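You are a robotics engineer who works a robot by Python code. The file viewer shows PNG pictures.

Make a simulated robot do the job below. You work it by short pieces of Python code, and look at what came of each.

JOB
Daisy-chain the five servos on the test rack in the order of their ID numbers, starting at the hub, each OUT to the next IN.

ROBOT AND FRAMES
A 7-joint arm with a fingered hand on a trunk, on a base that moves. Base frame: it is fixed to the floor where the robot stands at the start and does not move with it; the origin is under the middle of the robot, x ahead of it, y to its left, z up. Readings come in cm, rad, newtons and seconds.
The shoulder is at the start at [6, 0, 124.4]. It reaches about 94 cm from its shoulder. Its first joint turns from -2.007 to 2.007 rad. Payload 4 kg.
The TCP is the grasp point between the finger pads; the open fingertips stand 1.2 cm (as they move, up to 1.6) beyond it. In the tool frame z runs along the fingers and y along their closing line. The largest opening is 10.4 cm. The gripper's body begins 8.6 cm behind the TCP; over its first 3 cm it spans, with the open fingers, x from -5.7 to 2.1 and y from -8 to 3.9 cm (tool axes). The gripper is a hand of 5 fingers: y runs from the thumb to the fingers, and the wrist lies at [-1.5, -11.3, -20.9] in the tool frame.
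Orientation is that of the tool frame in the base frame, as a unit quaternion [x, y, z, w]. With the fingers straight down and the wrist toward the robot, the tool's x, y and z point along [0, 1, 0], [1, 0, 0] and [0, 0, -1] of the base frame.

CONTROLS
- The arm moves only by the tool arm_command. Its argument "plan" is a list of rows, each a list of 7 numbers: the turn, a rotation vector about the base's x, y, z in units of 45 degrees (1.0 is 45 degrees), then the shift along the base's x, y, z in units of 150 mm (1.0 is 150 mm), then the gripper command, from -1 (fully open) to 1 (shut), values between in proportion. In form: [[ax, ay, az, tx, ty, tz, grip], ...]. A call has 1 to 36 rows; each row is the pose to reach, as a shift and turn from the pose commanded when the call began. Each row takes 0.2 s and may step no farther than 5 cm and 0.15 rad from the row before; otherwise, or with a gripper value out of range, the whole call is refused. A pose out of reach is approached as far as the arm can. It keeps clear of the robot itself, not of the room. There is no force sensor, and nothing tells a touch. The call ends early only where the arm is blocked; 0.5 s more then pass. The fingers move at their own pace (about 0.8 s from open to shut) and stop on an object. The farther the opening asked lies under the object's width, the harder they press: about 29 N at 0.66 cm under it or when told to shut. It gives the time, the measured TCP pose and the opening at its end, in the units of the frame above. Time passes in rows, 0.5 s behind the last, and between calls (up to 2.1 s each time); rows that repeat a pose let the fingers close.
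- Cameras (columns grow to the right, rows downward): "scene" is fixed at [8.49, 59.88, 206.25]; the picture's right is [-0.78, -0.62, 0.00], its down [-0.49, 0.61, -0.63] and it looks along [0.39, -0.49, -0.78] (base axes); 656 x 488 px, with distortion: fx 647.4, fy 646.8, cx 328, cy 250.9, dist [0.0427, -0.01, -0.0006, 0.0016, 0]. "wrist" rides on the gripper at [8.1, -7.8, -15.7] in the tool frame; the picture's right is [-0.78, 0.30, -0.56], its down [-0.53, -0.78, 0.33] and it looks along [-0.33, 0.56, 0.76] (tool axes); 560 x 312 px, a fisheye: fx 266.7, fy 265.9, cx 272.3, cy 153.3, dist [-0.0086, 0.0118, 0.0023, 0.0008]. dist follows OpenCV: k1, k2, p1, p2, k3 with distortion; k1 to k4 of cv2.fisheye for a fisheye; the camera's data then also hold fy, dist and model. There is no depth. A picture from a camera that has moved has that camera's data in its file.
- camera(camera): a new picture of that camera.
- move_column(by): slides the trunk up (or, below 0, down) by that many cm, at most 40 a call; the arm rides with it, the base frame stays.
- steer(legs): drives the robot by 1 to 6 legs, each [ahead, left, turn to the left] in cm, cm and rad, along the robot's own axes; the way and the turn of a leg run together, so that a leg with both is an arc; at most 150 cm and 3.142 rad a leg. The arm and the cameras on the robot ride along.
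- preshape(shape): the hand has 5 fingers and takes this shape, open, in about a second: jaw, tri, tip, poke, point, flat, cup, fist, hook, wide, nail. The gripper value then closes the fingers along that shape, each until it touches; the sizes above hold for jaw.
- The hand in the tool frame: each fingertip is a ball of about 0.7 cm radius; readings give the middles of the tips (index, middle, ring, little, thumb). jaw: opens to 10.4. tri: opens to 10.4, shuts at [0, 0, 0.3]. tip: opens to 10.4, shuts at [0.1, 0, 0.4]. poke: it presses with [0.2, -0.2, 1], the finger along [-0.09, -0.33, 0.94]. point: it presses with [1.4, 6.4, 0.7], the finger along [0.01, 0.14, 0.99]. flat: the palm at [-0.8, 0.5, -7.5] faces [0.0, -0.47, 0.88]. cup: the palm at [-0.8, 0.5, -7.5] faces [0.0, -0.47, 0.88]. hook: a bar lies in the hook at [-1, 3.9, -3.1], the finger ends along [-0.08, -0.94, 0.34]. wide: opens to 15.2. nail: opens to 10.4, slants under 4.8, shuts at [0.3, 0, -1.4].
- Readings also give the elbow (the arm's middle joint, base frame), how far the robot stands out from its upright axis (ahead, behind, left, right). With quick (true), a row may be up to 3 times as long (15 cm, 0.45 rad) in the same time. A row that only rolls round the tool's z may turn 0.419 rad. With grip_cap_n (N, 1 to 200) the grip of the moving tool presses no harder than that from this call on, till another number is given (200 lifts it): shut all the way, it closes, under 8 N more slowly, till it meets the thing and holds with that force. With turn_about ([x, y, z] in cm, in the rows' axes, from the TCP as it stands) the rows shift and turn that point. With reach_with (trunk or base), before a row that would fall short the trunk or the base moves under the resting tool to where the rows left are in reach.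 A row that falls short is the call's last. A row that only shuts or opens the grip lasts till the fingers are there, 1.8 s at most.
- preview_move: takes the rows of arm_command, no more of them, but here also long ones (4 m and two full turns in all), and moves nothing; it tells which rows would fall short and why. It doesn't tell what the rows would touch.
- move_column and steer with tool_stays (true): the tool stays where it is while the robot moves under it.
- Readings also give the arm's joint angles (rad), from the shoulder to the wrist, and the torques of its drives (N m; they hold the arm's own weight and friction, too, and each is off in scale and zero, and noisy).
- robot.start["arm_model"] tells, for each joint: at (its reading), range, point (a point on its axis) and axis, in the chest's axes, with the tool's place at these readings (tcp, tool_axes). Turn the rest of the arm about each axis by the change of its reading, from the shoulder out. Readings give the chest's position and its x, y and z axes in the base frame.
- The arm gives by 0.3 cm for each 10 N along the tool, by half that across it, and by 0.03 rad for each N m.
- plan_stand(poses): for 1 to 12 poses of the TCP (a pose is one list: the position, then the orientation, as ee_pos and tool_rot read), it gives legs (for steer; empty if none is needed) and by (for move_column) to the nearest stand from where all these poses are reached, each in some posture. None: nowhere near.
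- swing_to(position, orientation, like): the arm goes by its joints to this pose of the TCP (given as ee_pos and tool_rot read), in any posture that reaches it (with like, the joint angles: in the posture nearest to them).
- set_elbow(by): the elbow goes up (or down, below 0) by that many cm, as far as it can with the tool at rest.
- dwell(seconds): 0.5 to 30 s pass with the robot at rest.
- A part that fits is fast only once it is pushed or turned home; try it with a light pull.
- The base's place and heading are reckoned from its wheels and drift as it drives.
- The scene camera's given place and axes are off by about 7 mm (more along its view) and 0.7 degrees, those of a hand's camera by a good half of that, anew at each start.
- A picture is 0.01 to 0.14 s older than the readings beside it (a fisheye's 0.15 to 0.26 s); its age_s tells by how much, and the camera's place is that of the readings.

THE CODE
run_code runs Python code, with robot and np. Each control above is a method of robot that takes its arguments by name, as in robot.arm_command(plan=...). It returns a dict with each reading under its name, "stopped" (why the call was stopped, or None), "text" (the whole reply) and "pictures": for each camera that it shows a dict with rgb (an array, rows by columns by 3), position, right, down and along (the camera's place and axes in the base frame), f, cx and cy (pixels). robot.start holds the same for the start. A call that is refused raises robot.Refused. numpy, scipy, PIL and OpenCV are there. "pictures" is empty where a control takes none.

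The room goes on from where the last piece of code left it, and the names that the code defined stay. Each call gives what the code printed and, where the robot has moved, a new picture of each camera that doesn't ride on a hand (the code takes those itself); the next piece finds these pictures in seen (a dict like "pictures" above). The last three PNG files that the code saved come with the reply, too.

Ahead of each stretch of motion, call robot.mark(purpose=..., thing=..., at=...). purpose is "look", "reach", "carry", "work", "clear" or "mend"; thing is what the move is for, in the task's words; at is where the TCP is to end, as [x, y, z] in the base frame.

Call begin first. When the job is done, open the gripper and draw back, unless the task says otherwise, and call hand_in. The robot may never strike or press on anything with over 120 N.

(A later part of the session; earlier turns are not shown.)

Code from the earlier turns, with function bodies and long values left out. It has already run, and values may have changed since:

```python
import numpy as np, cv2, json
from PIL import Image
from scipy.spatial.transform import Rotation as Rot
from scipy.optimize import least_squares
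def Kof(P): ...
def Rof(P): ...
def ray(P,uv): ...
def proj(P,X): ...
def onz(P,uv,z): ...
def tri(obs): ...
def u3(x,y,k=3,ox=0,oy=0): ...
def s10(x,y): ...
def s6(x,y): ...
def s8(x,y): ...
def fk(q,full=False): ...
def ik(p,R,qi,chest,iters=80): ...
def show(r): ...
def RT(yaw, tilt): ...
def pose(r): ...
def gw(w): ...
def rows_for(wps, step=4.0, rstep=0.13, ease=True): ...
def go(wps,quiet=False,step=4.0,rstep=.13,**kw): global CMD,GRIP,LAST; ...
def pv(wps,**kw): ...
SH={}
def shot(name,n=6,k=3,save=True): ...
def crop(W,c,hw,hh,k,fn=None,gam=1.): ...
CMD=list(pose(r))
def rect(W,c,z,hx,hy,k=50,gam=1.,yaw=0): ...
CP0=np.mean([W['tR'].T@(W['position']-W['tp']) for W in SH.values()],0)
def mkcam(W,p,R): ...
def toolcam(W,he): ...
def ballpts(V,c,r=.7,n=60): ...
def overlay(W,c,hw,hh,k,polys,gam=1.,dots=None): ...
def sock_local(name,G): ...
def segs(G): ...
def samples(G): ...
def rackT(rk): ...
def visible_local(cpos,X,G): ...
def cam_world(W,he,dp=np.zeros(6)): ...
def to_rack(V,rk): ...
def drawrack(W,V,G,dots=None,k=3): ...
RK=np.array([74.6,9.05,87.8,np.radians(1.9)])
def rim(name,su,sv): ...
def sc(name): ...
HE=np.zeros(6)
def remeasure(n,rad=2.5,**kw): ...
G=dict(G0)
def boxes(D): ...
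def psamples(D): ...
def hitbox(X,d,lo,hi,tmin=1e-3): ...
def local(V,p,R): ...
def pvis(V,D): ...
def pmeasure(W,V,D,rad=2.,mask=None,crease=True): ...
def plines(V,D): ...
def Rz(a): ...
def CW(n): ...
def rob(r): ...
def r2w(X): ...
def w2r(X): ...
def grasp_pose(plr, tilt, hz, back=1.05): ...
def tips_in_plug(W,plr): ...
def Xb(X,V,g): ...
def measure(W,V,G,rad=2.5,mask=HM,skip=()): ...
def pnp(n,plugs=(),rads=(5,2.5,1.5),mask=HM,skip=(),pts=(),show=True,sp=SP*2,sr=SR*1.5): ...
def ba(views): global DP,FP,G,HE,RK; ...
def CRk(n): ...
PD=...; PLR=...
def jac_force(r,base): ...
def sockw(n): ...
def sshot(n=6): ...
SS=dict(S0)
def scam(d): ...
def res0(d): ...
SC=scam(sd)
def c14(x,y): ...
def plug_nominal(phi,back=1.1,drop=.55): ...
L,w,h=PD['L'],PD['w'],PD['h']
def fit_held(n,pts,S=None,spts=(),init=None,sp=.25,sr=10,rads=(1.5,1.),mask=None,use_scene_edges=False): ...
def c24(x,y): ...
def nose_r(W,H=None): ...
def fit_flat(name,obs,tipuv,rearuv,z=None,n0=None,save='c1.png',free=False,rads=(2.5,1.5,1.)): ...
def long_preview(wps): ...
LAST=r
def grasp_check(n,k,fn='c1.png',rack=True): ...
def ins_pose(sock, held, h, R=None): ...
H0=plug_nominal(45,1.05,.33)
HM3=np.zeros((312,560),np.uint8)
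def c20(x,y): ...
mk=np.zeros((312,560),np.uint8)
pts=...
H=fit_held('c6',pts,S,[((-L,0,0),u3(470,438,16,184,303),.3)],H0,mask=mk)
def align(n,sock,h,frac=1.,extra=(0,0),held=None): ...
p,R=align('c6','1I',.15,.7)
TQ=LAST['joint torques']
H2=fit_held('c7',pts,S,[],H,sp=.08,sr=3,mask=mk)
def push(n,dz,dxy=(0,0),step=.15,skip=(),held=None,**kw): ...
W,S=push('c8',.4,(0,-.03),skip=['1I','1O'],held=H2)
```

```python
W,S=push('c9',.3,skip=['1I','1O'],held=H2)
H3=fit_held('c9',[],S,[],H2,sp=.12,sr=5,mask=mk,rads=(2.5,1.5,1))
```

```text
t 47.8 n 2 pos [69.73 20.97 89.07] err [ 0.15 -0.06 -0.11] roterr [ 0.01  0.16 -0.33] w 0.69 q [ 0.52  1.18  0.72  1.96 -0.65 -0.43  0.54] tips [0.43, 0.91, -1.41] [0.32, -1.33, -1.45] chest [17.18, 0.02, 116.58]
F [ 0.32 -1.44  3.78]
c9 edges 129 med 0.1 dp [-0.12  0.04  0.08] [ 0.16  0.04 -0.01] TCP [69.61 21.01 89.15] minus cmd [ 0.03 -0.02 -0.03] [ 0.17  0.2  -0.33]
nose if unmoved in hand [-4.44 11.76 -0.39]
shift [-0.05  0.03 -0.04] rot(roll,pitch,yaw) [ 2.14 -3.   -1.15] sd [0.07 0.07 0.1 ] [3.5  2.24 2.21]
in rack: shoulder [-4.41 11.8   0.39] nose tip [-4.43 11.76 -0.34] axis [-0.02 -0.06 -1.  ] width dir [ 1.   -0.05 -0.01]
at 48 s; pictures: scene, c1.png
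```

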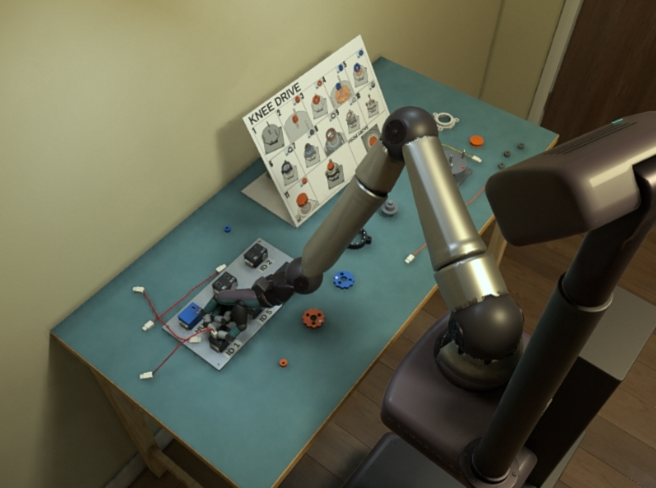

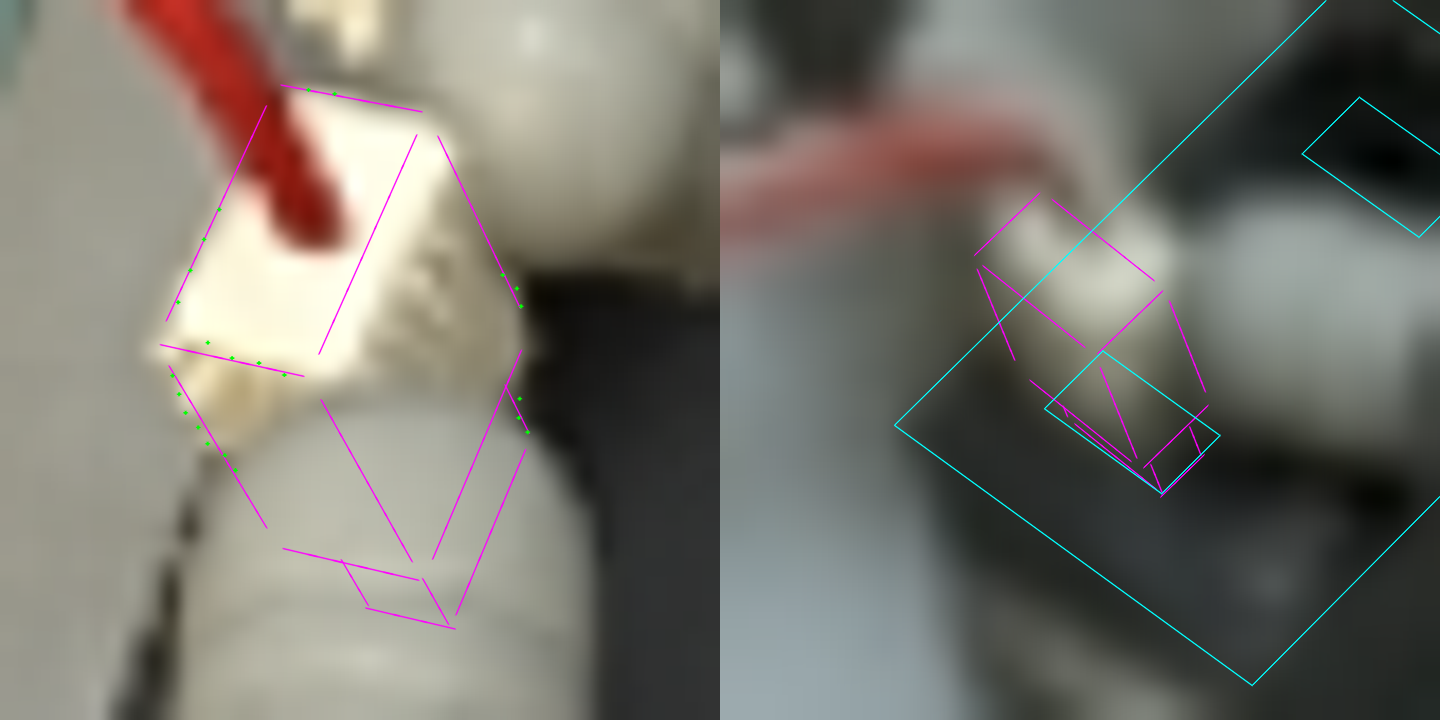

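```python
SC9=S
ims=[np.array(crop(SH[n],(267,197),14,16,20,gam=1.5)) for n in('c7','c8','c9')]
Image.fromarray(np.hstack(ims)).save('c1.png')
ims=[np.array(crop(s_,(213,335),10,10,36,gam=.6)) for s_ in(SS,S)]
Image.fromarray(np.hstack(ims)).save('c2.png')
print((proj(SC,[sock_local('1I',G),sock_local('1O',G)])-[203,325]+.5)*36)
```

```text
[[458.65 470.57]
 [766.96 164.53]]
at 48 s; pictures: c1.png, c2.png
```

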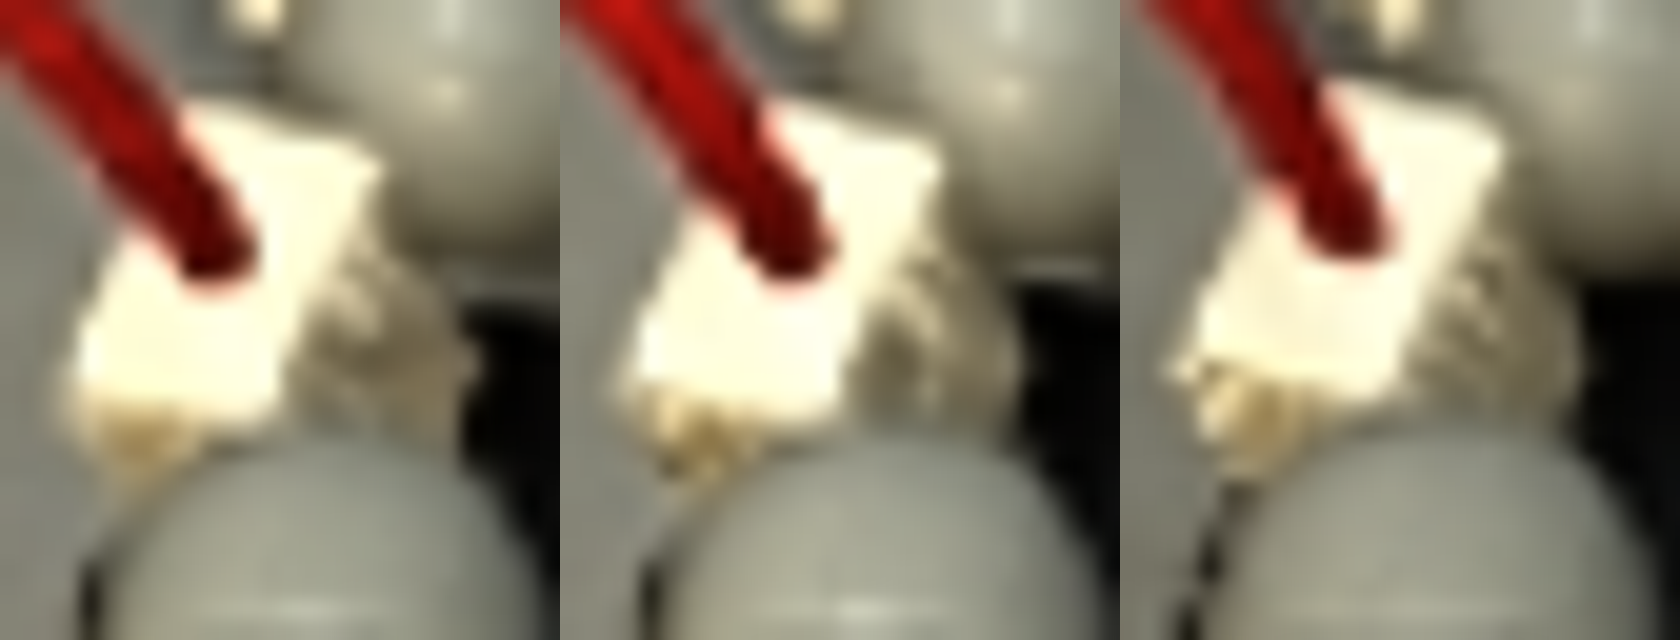

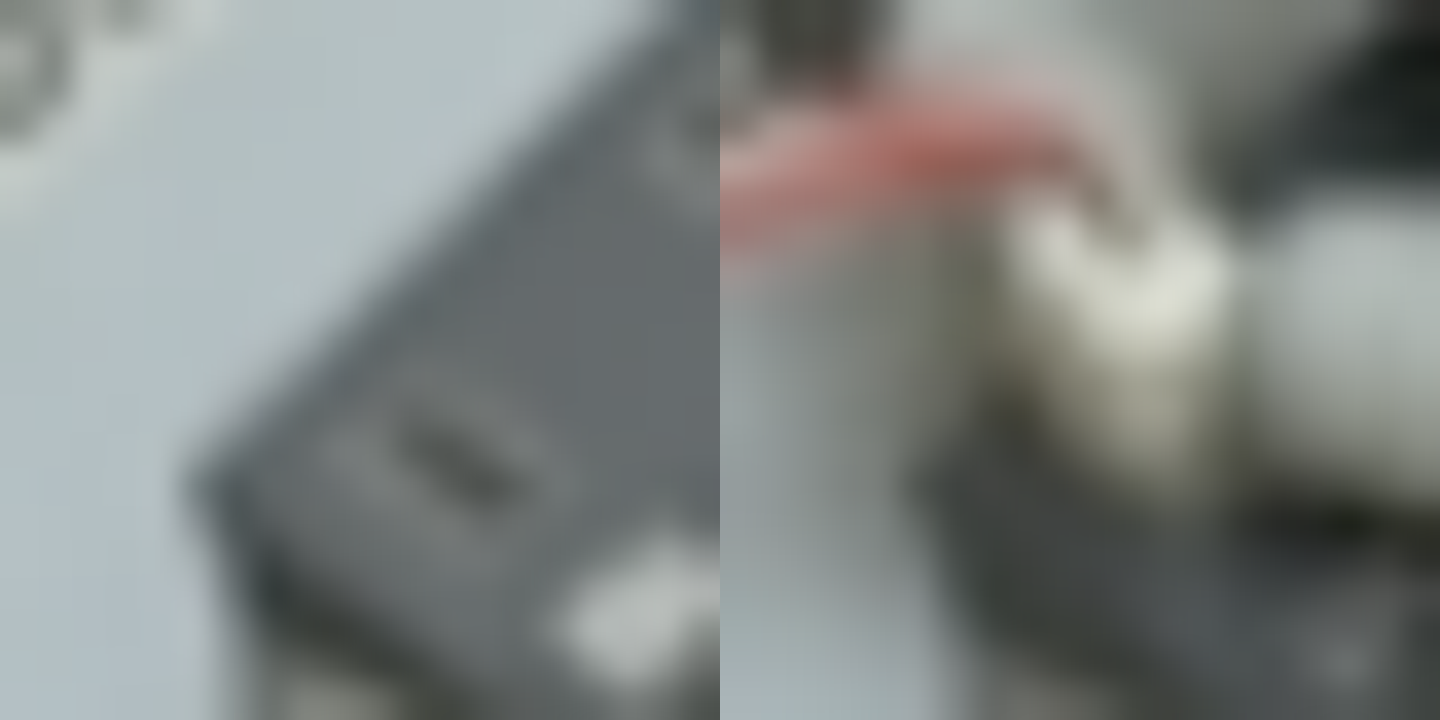

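```python
def c20(x,y): return u3(x,y,20,253,181)
def P9(o,a): return [((-L,w,h),c20(a[0]-o,a[1]),.5),((-L,-w,h),c20(a[2]-o,a[3]),.5),((-L,-w,-h),c20(a[4]-o,a[5]),.5),((-L,0,0),c20(a[6]-o,a[7]),.5),((0,w,h),c20(a[8]-o,a[9]),.6)]
H7=fit_held('c7',P9(0,(380,160,272,412,75,385,222,268,472,355)),None,[],H2,sp=.1,sr=5,mask=mk,rads=())
H8=fit_held('c8',P9(560,(942,160,835,415,635,380,797,265,1022,350)),None,[],H2,sp=.1,sr=5,mask=mk,rads=())
H9=fit_held('c9',P9(1120,(1502,135,1392,395,1195,350,1357,245,1582,345)),SC9,[((-L,0,0),u3(405,255,36,203,325),.2)],H2,sp=.2,sr=6,mask=mk,rads=())
for z in(0,.3,.73): print(z,(proj(SC,sock_local('1I',G)+[0,0,2.37-z])-[203,325]+.5)*36)
```

```text
shift [ 0.03 -0.02 -0.03] rot(roll,pitch,yaw) [ 0.83  0.56 -1.04] sd [0.06 0.05 0.08] [1.77 1.65 1.38]
in rack: shoulder [-4.55 11.86  0.85] nose tip [-4.56 11.85  0.12] axis [-0.02 -0.   -1.  ] width dir [ 1.   -0.03 -0.02]
shift [ 0.02 -0.01 -0.06] rot(roll,pitch,yaw) [ 1.31  2.49 -0.81] sd [0.06 0.05 0.08] [1.75 1.64 1.37]
in rack: shoulder [-4.49 11.85  0.6 ] nose tip [-4.5  11.87 -0.13] axis [-0.01  0.03 -1.  ] width dir [ 1.   -0.04 -0.01]
shift [-0.18 -0.05 -0.03] rot(roll,pitch,yaw) [ 1.86  3.09 -2.42] sd [0.04 0.05 0.06] [1.81 1.7  1.43]
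in rack: shoulder [-4.5  11.8   0.52] nose tip [-4.53 11.83 -0.21] axis [-0.04  0.04 -1.  ] width dir [ 1.   -0.04 -0.04]
0 [[402.45 257.62]]
0.3 [[409.65 284.9 ]]
0.73 [[419.93 323.84]]
at 48 s; pictures: c1.png
```

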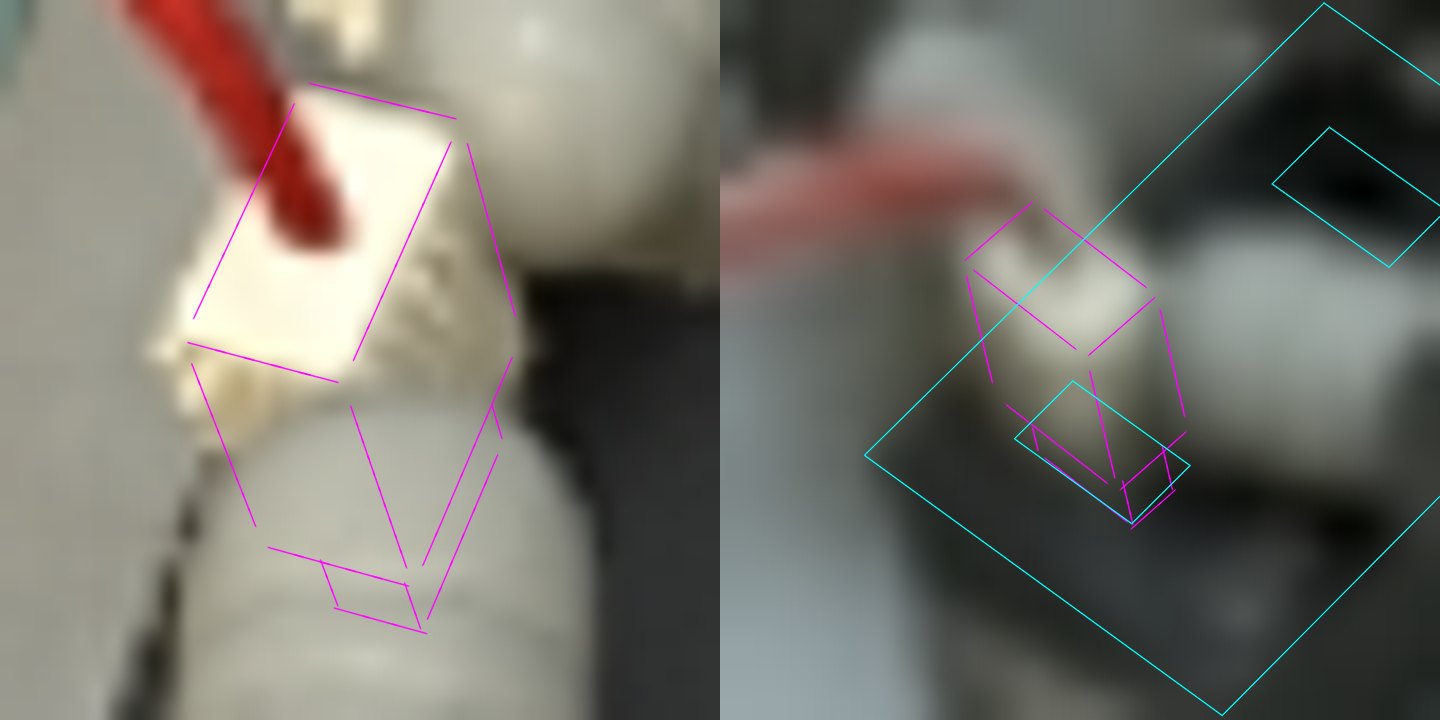

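```python
W,S=push('c10',.3,(-.03,0),skip=['1I','1O'],held=H9,grip_cap_n=12)
def views(names,S,sock):
    ims=[np.array(crop(SH[n],(267,197),14,16,18,gam=1.5)) for n in names]
    c=proj(SC,sock_local(sock,G)+[0,0,1])[0]
    polys=[proj(SC,sock_local(sock,G)+np.array([[.33*a+0,0,0] for a in(0,0)]))]
    polys=[(proj(SC,sock_local(sock,G)+np.array([[w,h,z],[w,-h,z],[-w,-h,z],[-w,h,z],[w,h,z]])),col) for z,col in((2.37,(255,0,255)),(1.64,(0,255,0)))]
    ims.append(overlay(S,c,9,9,32,polys,gam=.7))
    Image.fromarray(np.hstack(ims)).save('c1.png')
views(['c9','c10'],S,'1I')
```

```text
t 48.7 n 3 pos [69.56 20.91 88.98] err [ 0.01 -0.12  0.1 ] roterr [ 0.15  0.3  -0.44] w 0.67 q [ 0.52  1.19  0.72  1.96 -0.65 -0.43  0.54] tips [0.43, 0.91, -1.41] [0.32, -1.33, -1.45] chest [17.16, 0.01, 116.58]
F [-0.21 -1.2   7.11]
c10 edges 133 med 0.1 dp [0.04 0.05 0.05] [ 0.01 -0.02  0.07] TCP [69.6  20.96 89.03] minus cmd [ 0.05 -0.07  0.16] [ 0.16  0.28 -0.37]
nose if unmoved in hand [-4.54 11.79 -0.33]
at 49 s; pictures: scene, c1.png
```

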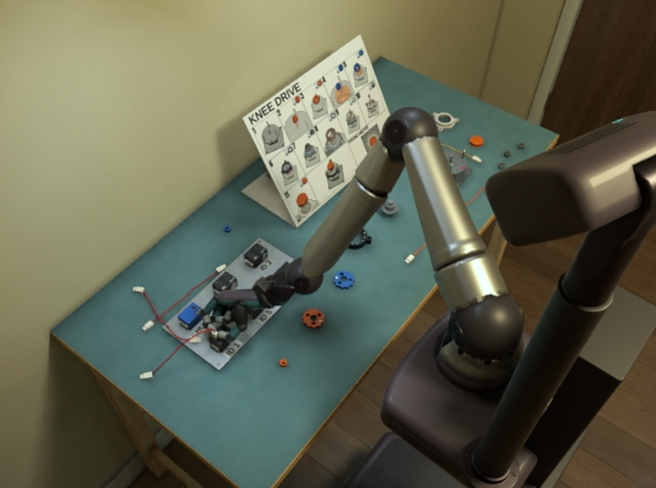

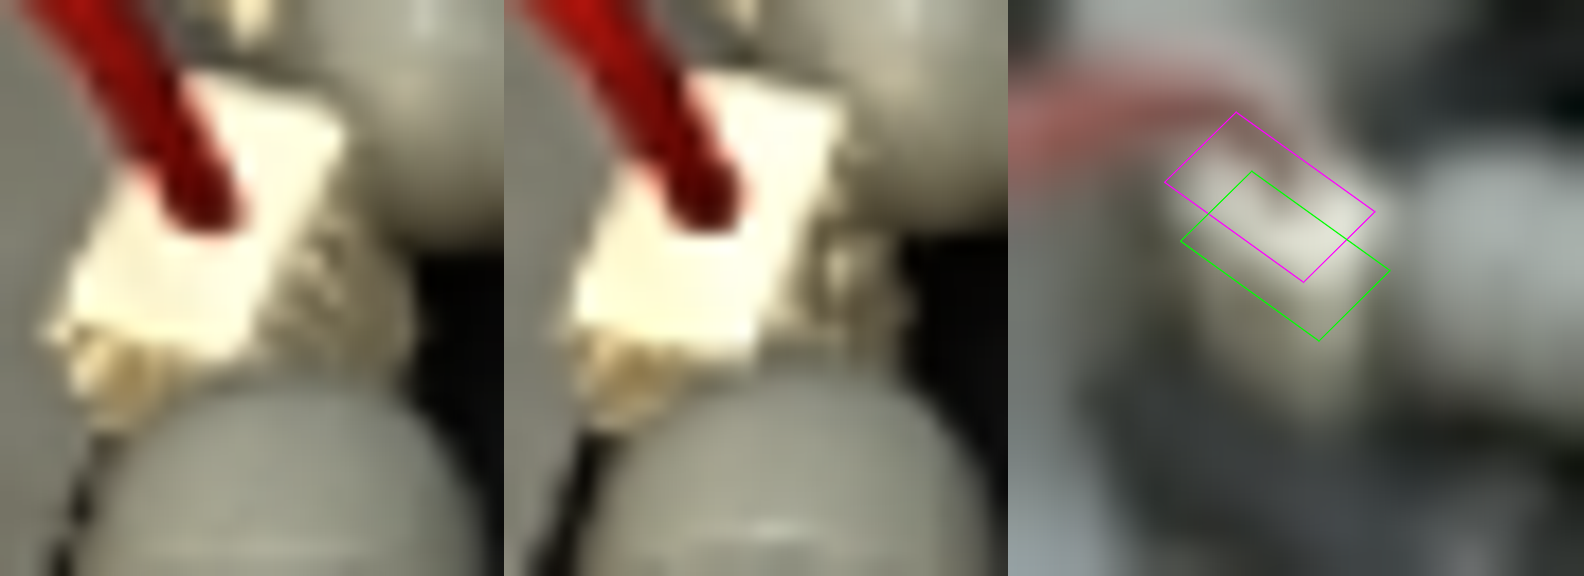

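```python
print(LAST['fingertips'],LAST['joint torques'],TQ)
W=SH['c3'];Rr,tr=rackT(RK)
Vs=local(SC,w2r(W['vp']),Rr.T@W['vR'])
def onx(V,uv,x):
    d=ray(V,uv)[0];return V['position']+d*(x-V['position'][0])/d[0]
for nm,uv,x in [('little PIP',(535,150),-4.4),('little DIP',(392,315),-3.9),('little tip',(258,259),-3.56)]: print(nm,onx(Vs,u3(*uv,16,209,383),x))
Vt=toolcam(SH['c1'],HE)
for nm,uv,x in [('mid DIP',(897,578),-1.),('mid PIP',(930,480),-1.1)]: print(nm,onx(Vt,u3(*uv),x))
W=SH['c6'];Vs=local(SC,w2r(W['vp']),Rr.T@W['vR'])
for nm,uv,x in [('mid DIP',(610,245),-1.),('mid PIP',(455,185),-1.1),('mid tip',(690,120),-.94)]: print(nm,onx(Vs,u3(*uv,16,184,303),x))
print((proj(Vs,W['tips'])-[184,303]+.5)*16)
crop(S,(222,322),28,28,18,'s1.png',gam=.6)
def wrench(r,base):
    q=np.array(r['joint angles']);p,R,pts,axs=fk(q,True);J=np.c_[np.cross(axs,p-pts)/100,axs]
    return -np.linalg.lstsq(J,np.array(r['joint torques'])-np.array(base),rcond=None)[0]
print(wrench(LAST,TQ))
```

```text
[[0.43, 0.91, -1.41], [-0.76, -0.31, -5.93], [-2.48, -0.46, -6.5], [-3.68, -0.62, -7.16], [0.32, -1.33, -1.45]] [-0.49, -14.65, 1.28, -1.25, -0.28, 0.03, -0.36] [-0.28, -17.14, 3.21, -1.87, -0.41, -1.34, -0.06]
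little PIP [-4.4   1.98 -4.03]
little DIP [-3.9  -0.54 -4.46]
little tip [-3.56 -0.85 -6.22]
mid DIP [-1.    0.76 -2.54]
mid PIP [-1.1   3.72 -2.62]
mid DIP [-1.    0.27 -3.77]
mid PIP [-1.1   2.79 -3.16]
mid tip [-0.94 -0.06 -5.85]
[[442.6  390.22]
 [690.81 134.33]
 [799.45  89.5 ]
 [878.87  46.36]
 [570.41 485.25]]
s1.png origin 194 294 k 18
[-1.73  0.58  6.98 -0.75 -0.49 -0.97]
at 49 s; pictures: s1.png
```

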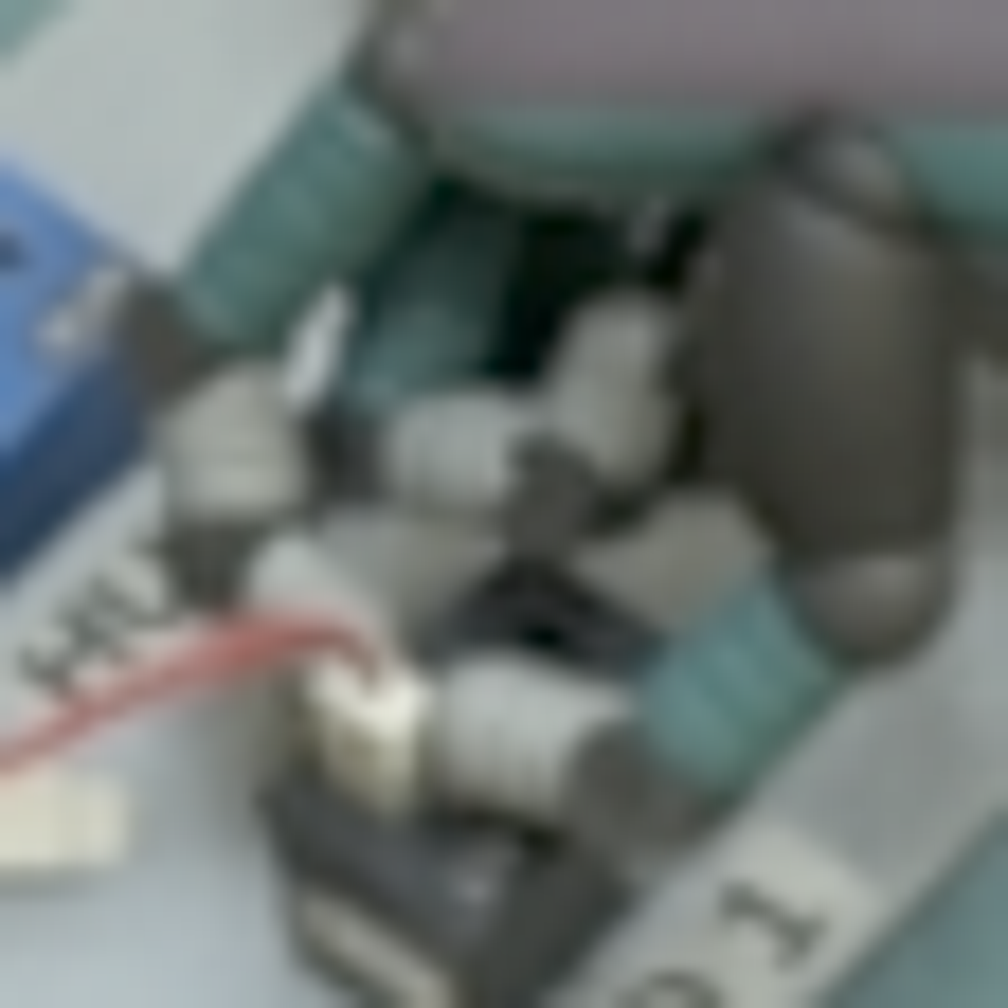

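```python
W,S=push('c11',.33,(0,0),skip=['1I','1O'],held=H9,grip_cap_n=14)
views(['c10','c11'],S,'1I')
```

```text
t 49.8 n 3 pos [69.63 21.   88.57] err [ 0.08 -0.03  0.02] roterr [ 0.05  0.13 -0.25] w 0.68 q [ 0.52  1.2   0.71  1.95 -0.66 -0.44  0.54] tips [0.43, 0.91, -1.41] [0.32, -1.33, -1.45] chest [17.16, 0.01, 116.57]
F [ 0.72 -0.55  5.  ]
c11 edges 140 med 0.11 dp [-0.01 -0.05  0.13] [ 0.15  0.05 -0.11] TCP [69.62 20.95 88.7 ] minus cmd [ 0.07 -0.08  0.15] [ 0.19  0.17 -0.36]
nose if unmoved in hand [-4.52 11.77 -0.66]
at 50 s; pictures: scene, c1.png
```

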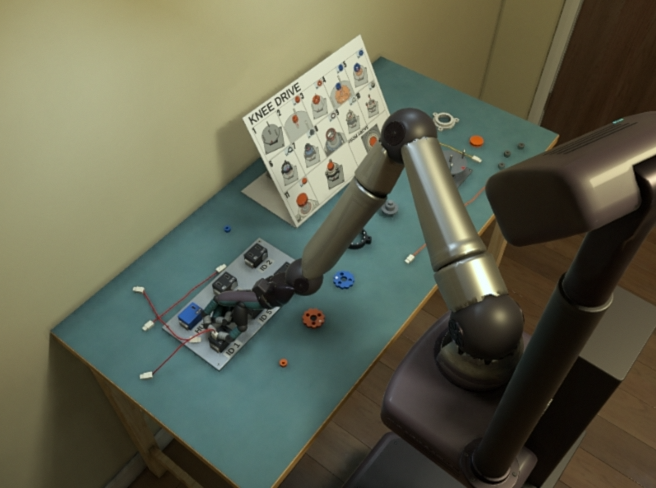

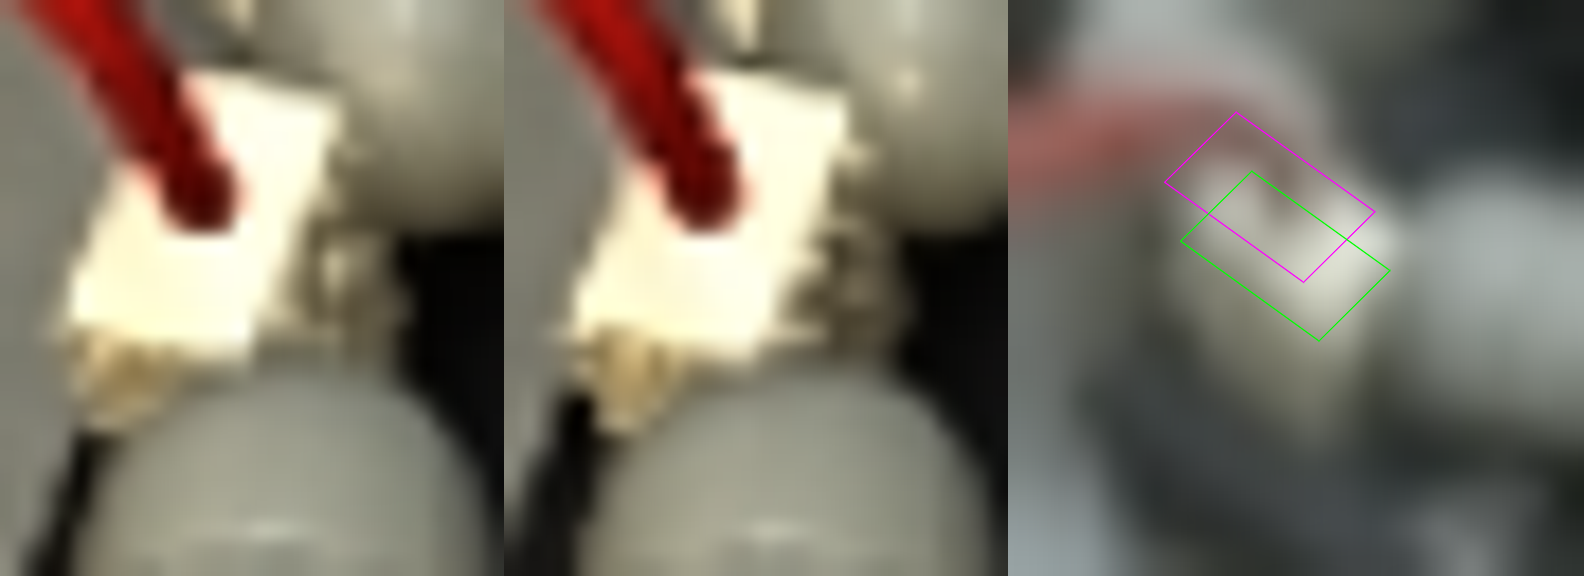

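```python
W,S=push('c12',.42,(-.03,0),skip=['1I','1O'],held=H9,grip_cap_n=16)
views(['c11','c12'],S,'1I')
```

```text
t 50.8 n 3 pos [69.59 20.95 88.37] err [ 0.07 -0.08  0.24] roterr [ 0.23 -0.05 -0.24] w 0.61 q [ 0.52  1.21  0.71  1.95 -0.66 -0.44  0.53] tips [0.37, 1.0, -1.29] [0.39, -1.37, -1.54] chest [17.1, -0.01, 116.44]
F [ 0.64 -1.17 10.51]
c12 edges 137 med 0.11 dp [0.02 0.01 0.08] [-0.    0.01 -0.06] TCP [69.61 20.96 88.45] minus cmd [ 0.09 -0.07  0.33] [ 0.23 -0.04 -0.3 ]
nose if unmoved in hand [-4.52 11.78 -0.9 ]
at 51 s; pictures: scene, c1.png
```

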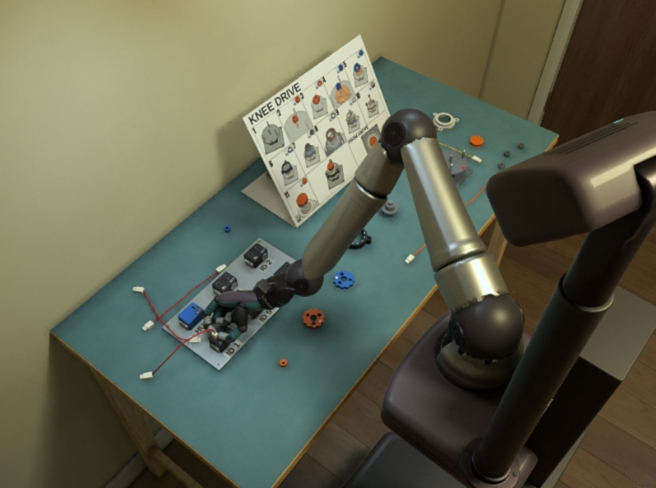

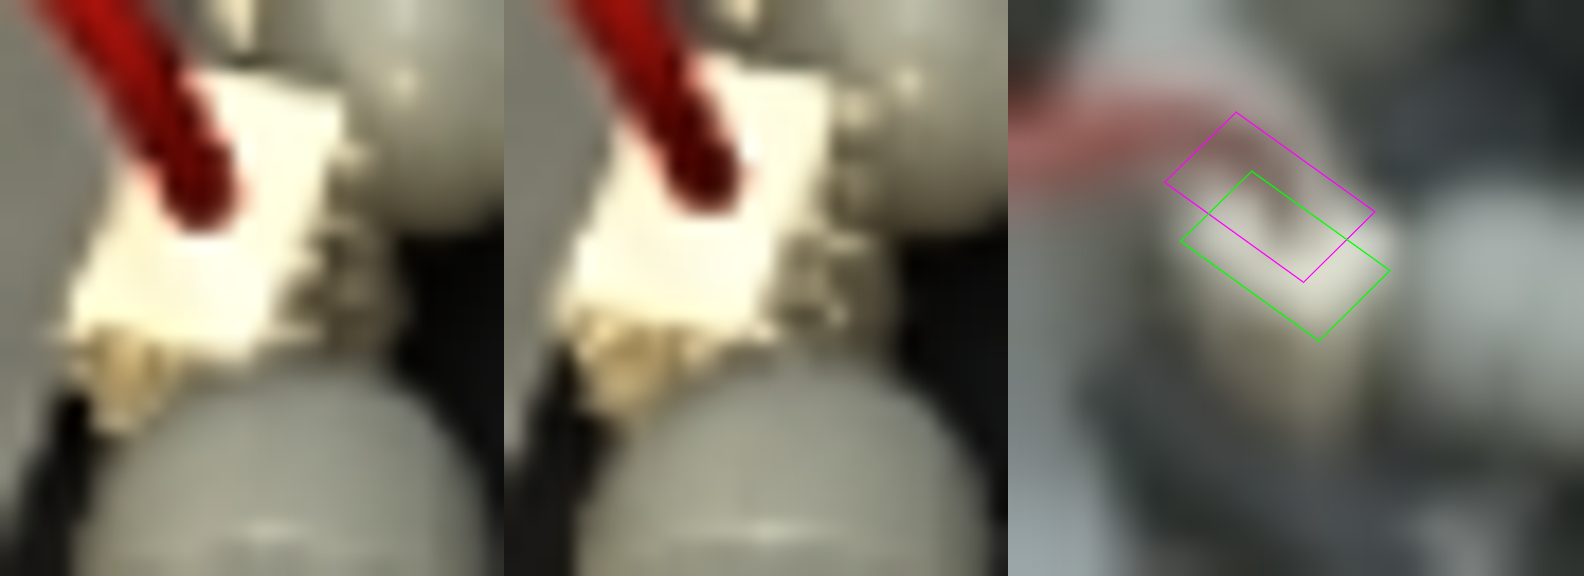

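```python
RUP=np.c_[[0,0,-1.],[1,0,0],np.cross([0,0,-1.],[1,0,0])]
def seat(n,sock,z0=.1,mask=None,show=True,free=.03,k=18):
    W=SH[n];V=CRk(n);XP=list(psamples(PD))[0];x=np.array([0,0,z0]);s0=sock_local(sock,G)
    for rad in(2,1.5,1):
        m=pmeasure(W,local(V,s0+x,RUP),PD,rad,mask);keep=XP[m[0]][:,0]<-.1;m=[a[keep] for a in m]
        s=least_squares(lambda x:np.r_[x[:2]/free,rob(((proj(local(V,s0+x,RUP),XP[m[0]])-m[1])*m[2]).sum(1)/.4)],x);x=s.x
    print(n,sock,'shoulder offset',x,'n',len(m[0]))
    Vl=local(V,s0+x,RUP);im=overlay(W,proj(Vl,[-.8,0,0])[0],16,16,k,plines(Vl,PD),dots=m[1])
    if show: Image.fromarray(im).save('c1.png')
    return im
ims=[seat(n,'1I',z,mk,False) for n,z in(('c10',.5),('c11',.2),('c12',.1))];Image.fromarray(np.hstack(ims)).save('c1.png')
```

```text
c10 1I shoulder offset [ 0.01 -0.01  0.47] n 18
c11 1I shoulder offset [ 0.02 -0.03  0.14] n 20
c12 1I shoulder offset [ 0.02 -0.02 -0.01] n 19
at 51 s; pictures: c1.png
```

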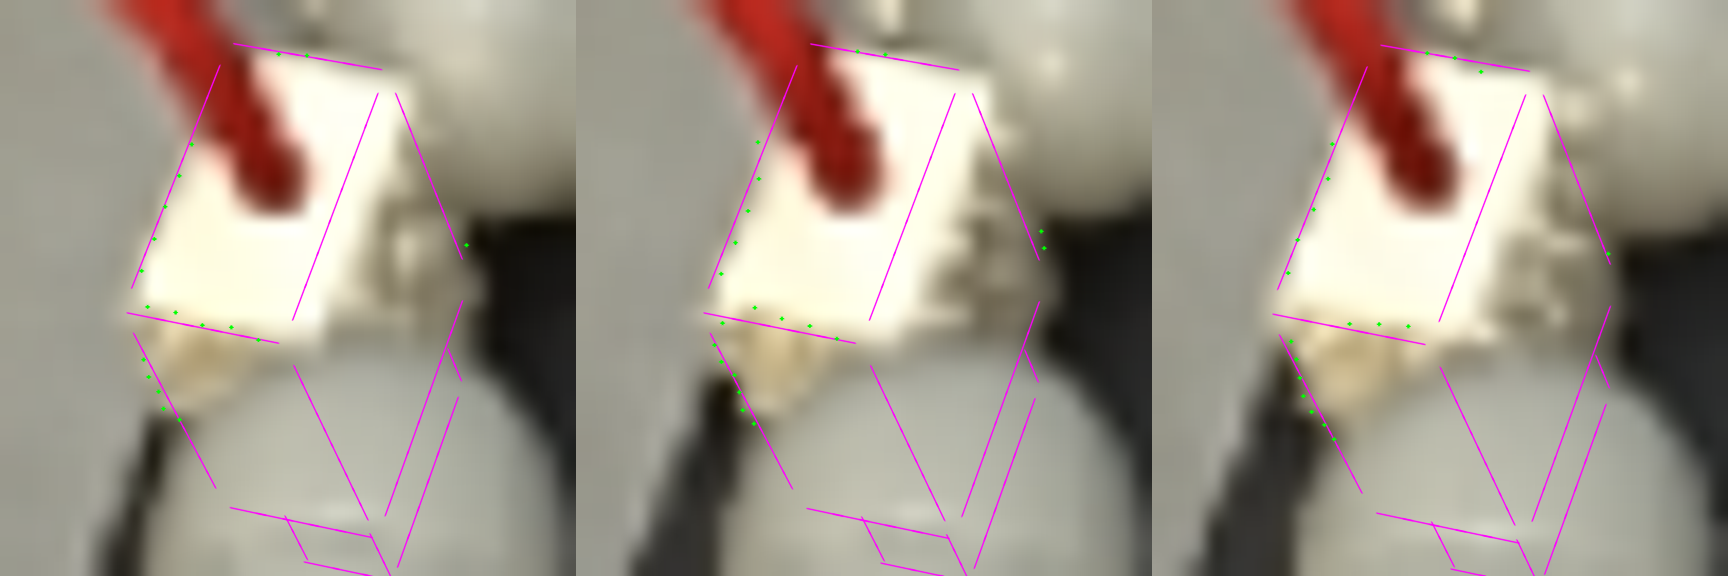

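```python
W,S=push('c13',-1.15,(0,0),step=.3,skip=['1I','1O'],held=H9)
seat('c13','1I',.05,mk)
```

```text
t 52.0 n 4 pos [69.46 21.07 88.88] err [-0.06  0.04 -0.4 ] roterr [-0.04  0.41 -0.3 ] w 0.55 q [ 0.52  1.19  0.72  1.96 -0.65 -0.43  0.54] tips [0.46, 0.96, -1.15] [0.22, -1.26, -1.55] chest [17.24, 0.1, 116.33]
F [ 4.67  1.79 -7.66]
c13 edges 137 med 0.1 dp [ 0.03 -0.07 -0.  ] [ 0.11  0.05 -0.02] TCP [69.49 21.   88.88] minus cmd [-0.03 -0.03 -0.4 ] [ 0.07  0.47 -0.31]
nose if unmoved in hand [-4.65 11.83 -0.48]
c13 1I shoulder offset [-0.01  0.01  0.44] n 11
at 52 s; pictures: scene, c1.png
```

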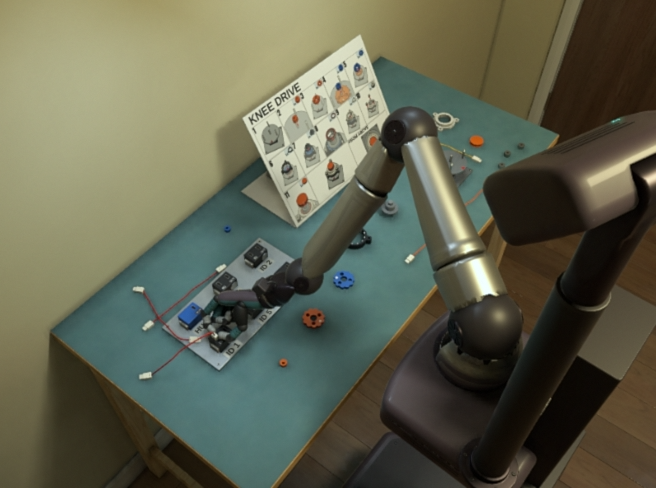

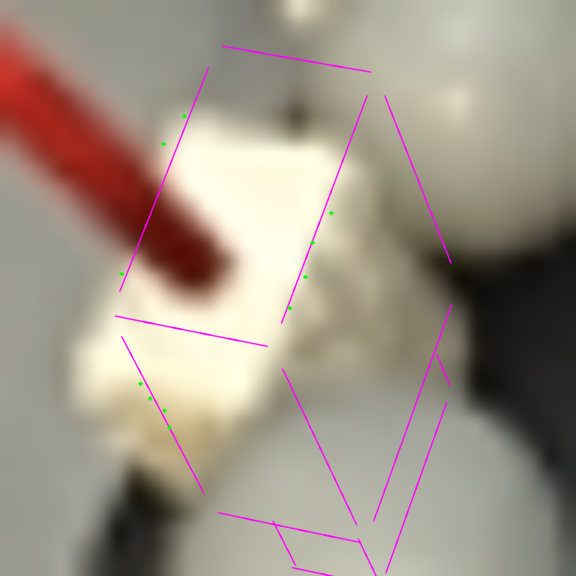

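```python
p=CMD[0]+[0,0,4.5]
robot.mark(purpose='clear',thing='plug in ID 1 IN',at=p.tolist())
go([(CMD[0]+[0,0,-.4],None,gw(1.5)),(None,None,gw(2.6)),(p+[0,-1,0],None,None,2.)])
W=shot('c14',n=6);pnp('c14',mask=HM3,skip=['1I'],show=False)
S=sshot();crop(S,(180,350),55,42,12,'s1.png',gam=.8)
crop(W,proj(CRk('c14'),[2,26,-3])[0],30,25,16,'c1.png',gam=1.5)
```

```text
t 54.6 n 5 pos [69.39 19.99 93.54] err [-0.13 -0.04 -0.24] roterr [0.04 0.36 0.03] w 2.59 q [ 0.61  1.08  0.8   2.01 -0.66 -0.34  0.59] tips [0.33, 1.99, -1.28] [0.16, -2.04, -1.54] chest [17.21, 0.06, 116.43]
c14 edges 71 med 0.11 dp [ 0.07  0.04 -0.01] [ 0.06 -0.03  0.05] TCP [69.46 20.03 93.53] minus cmd [-0.07  0.   -0.25] [0.1  0.33 0.08]
s1.png origin 125 308 k 12
c1.png origin 162 140 k 16
at 55 s; pictures: scene, w_c14.png, s1.png, c1.png
```

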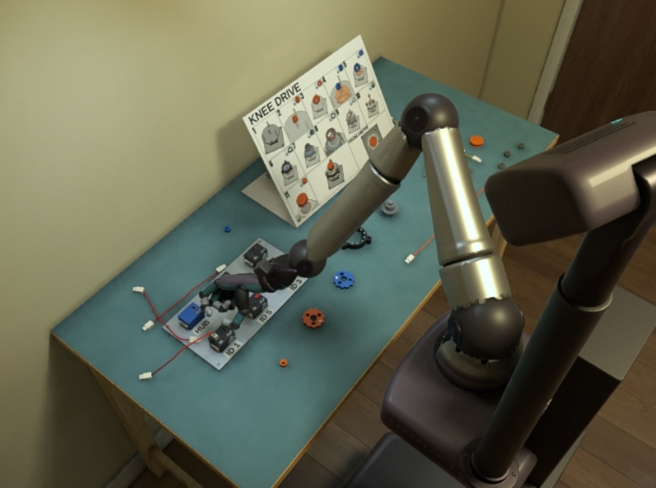

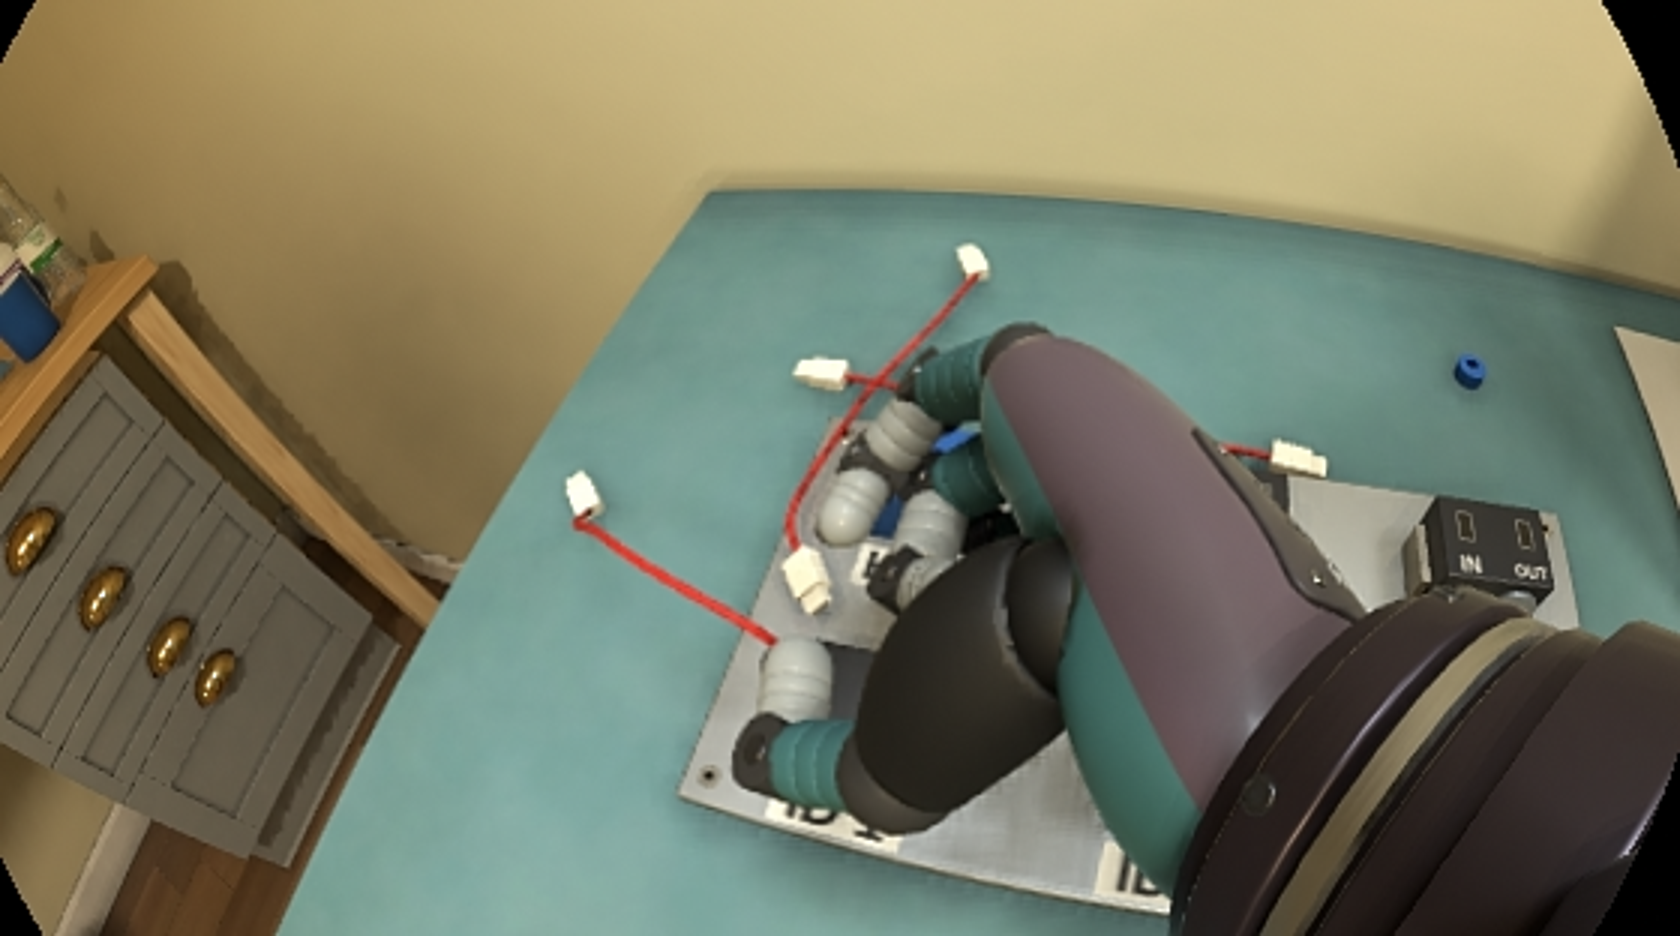

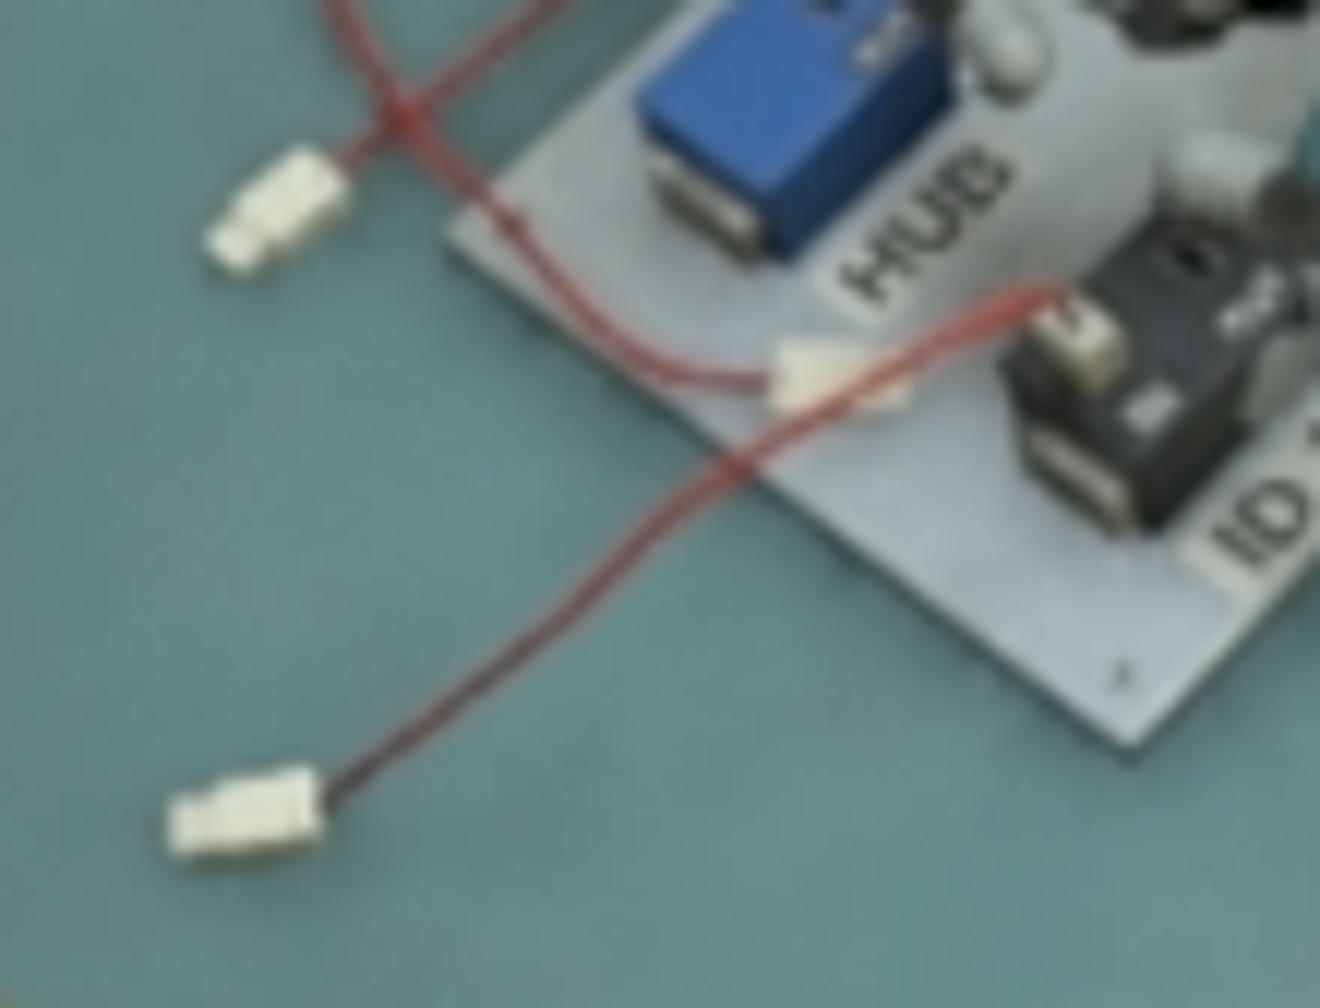

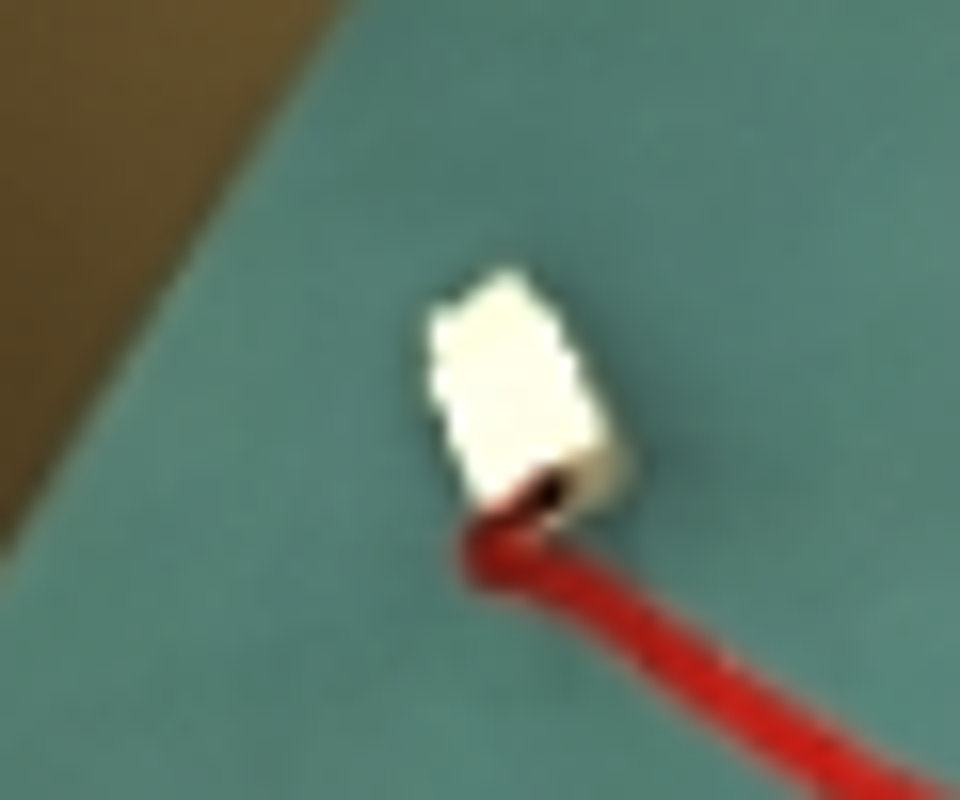

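```python
im1=fit_flat('C1',['c14',S],u3(470,290,16,162,140),u3(555,492,16,162,140),save='c1.png',free=True)
p,R=grasp_pose(PLR['C1'],40,1.1,back=1.15);yaw=np.degrees(PLR['C1'][3]+RK[3])+90;print(p,yaw)
def camw(p,R): return p+R@(CP0+HE[:3])
print('camera',camw(p,R),'wrist',p+R@[-1.5,-11.3,-20.9])
wp=[((70,24,99),RT(35,-25),gw(2.3)),((73,31,98),RT(90,15),None),(p+[0,0,6],R,None)]
pv(wp+[(p,R,None)],rstep=.145)
```

```text
C1 len 2.57 rack [ 2.58 26.35] -3.24 world [76.01 35.45 85.46] psi 50.1 pitch,roll [-3.24  3.79]
[75.96 35.39 85.28] 140.09407832591162
camera [71.42 17.39 92.61] wrist [ 76.75  18.71 102.26]
23 every row is in reach
fingertips at the last pose, as now bent (base frame): [[73.7, 35.9, 85.9], [74.5, 33.3, 89.3], [75.4, 33.7, 90.9], [75.8, 33.9, 92.1], [76.8, 33.2, 86.1]]
at 55 s; pictures: scene, c1.png
```

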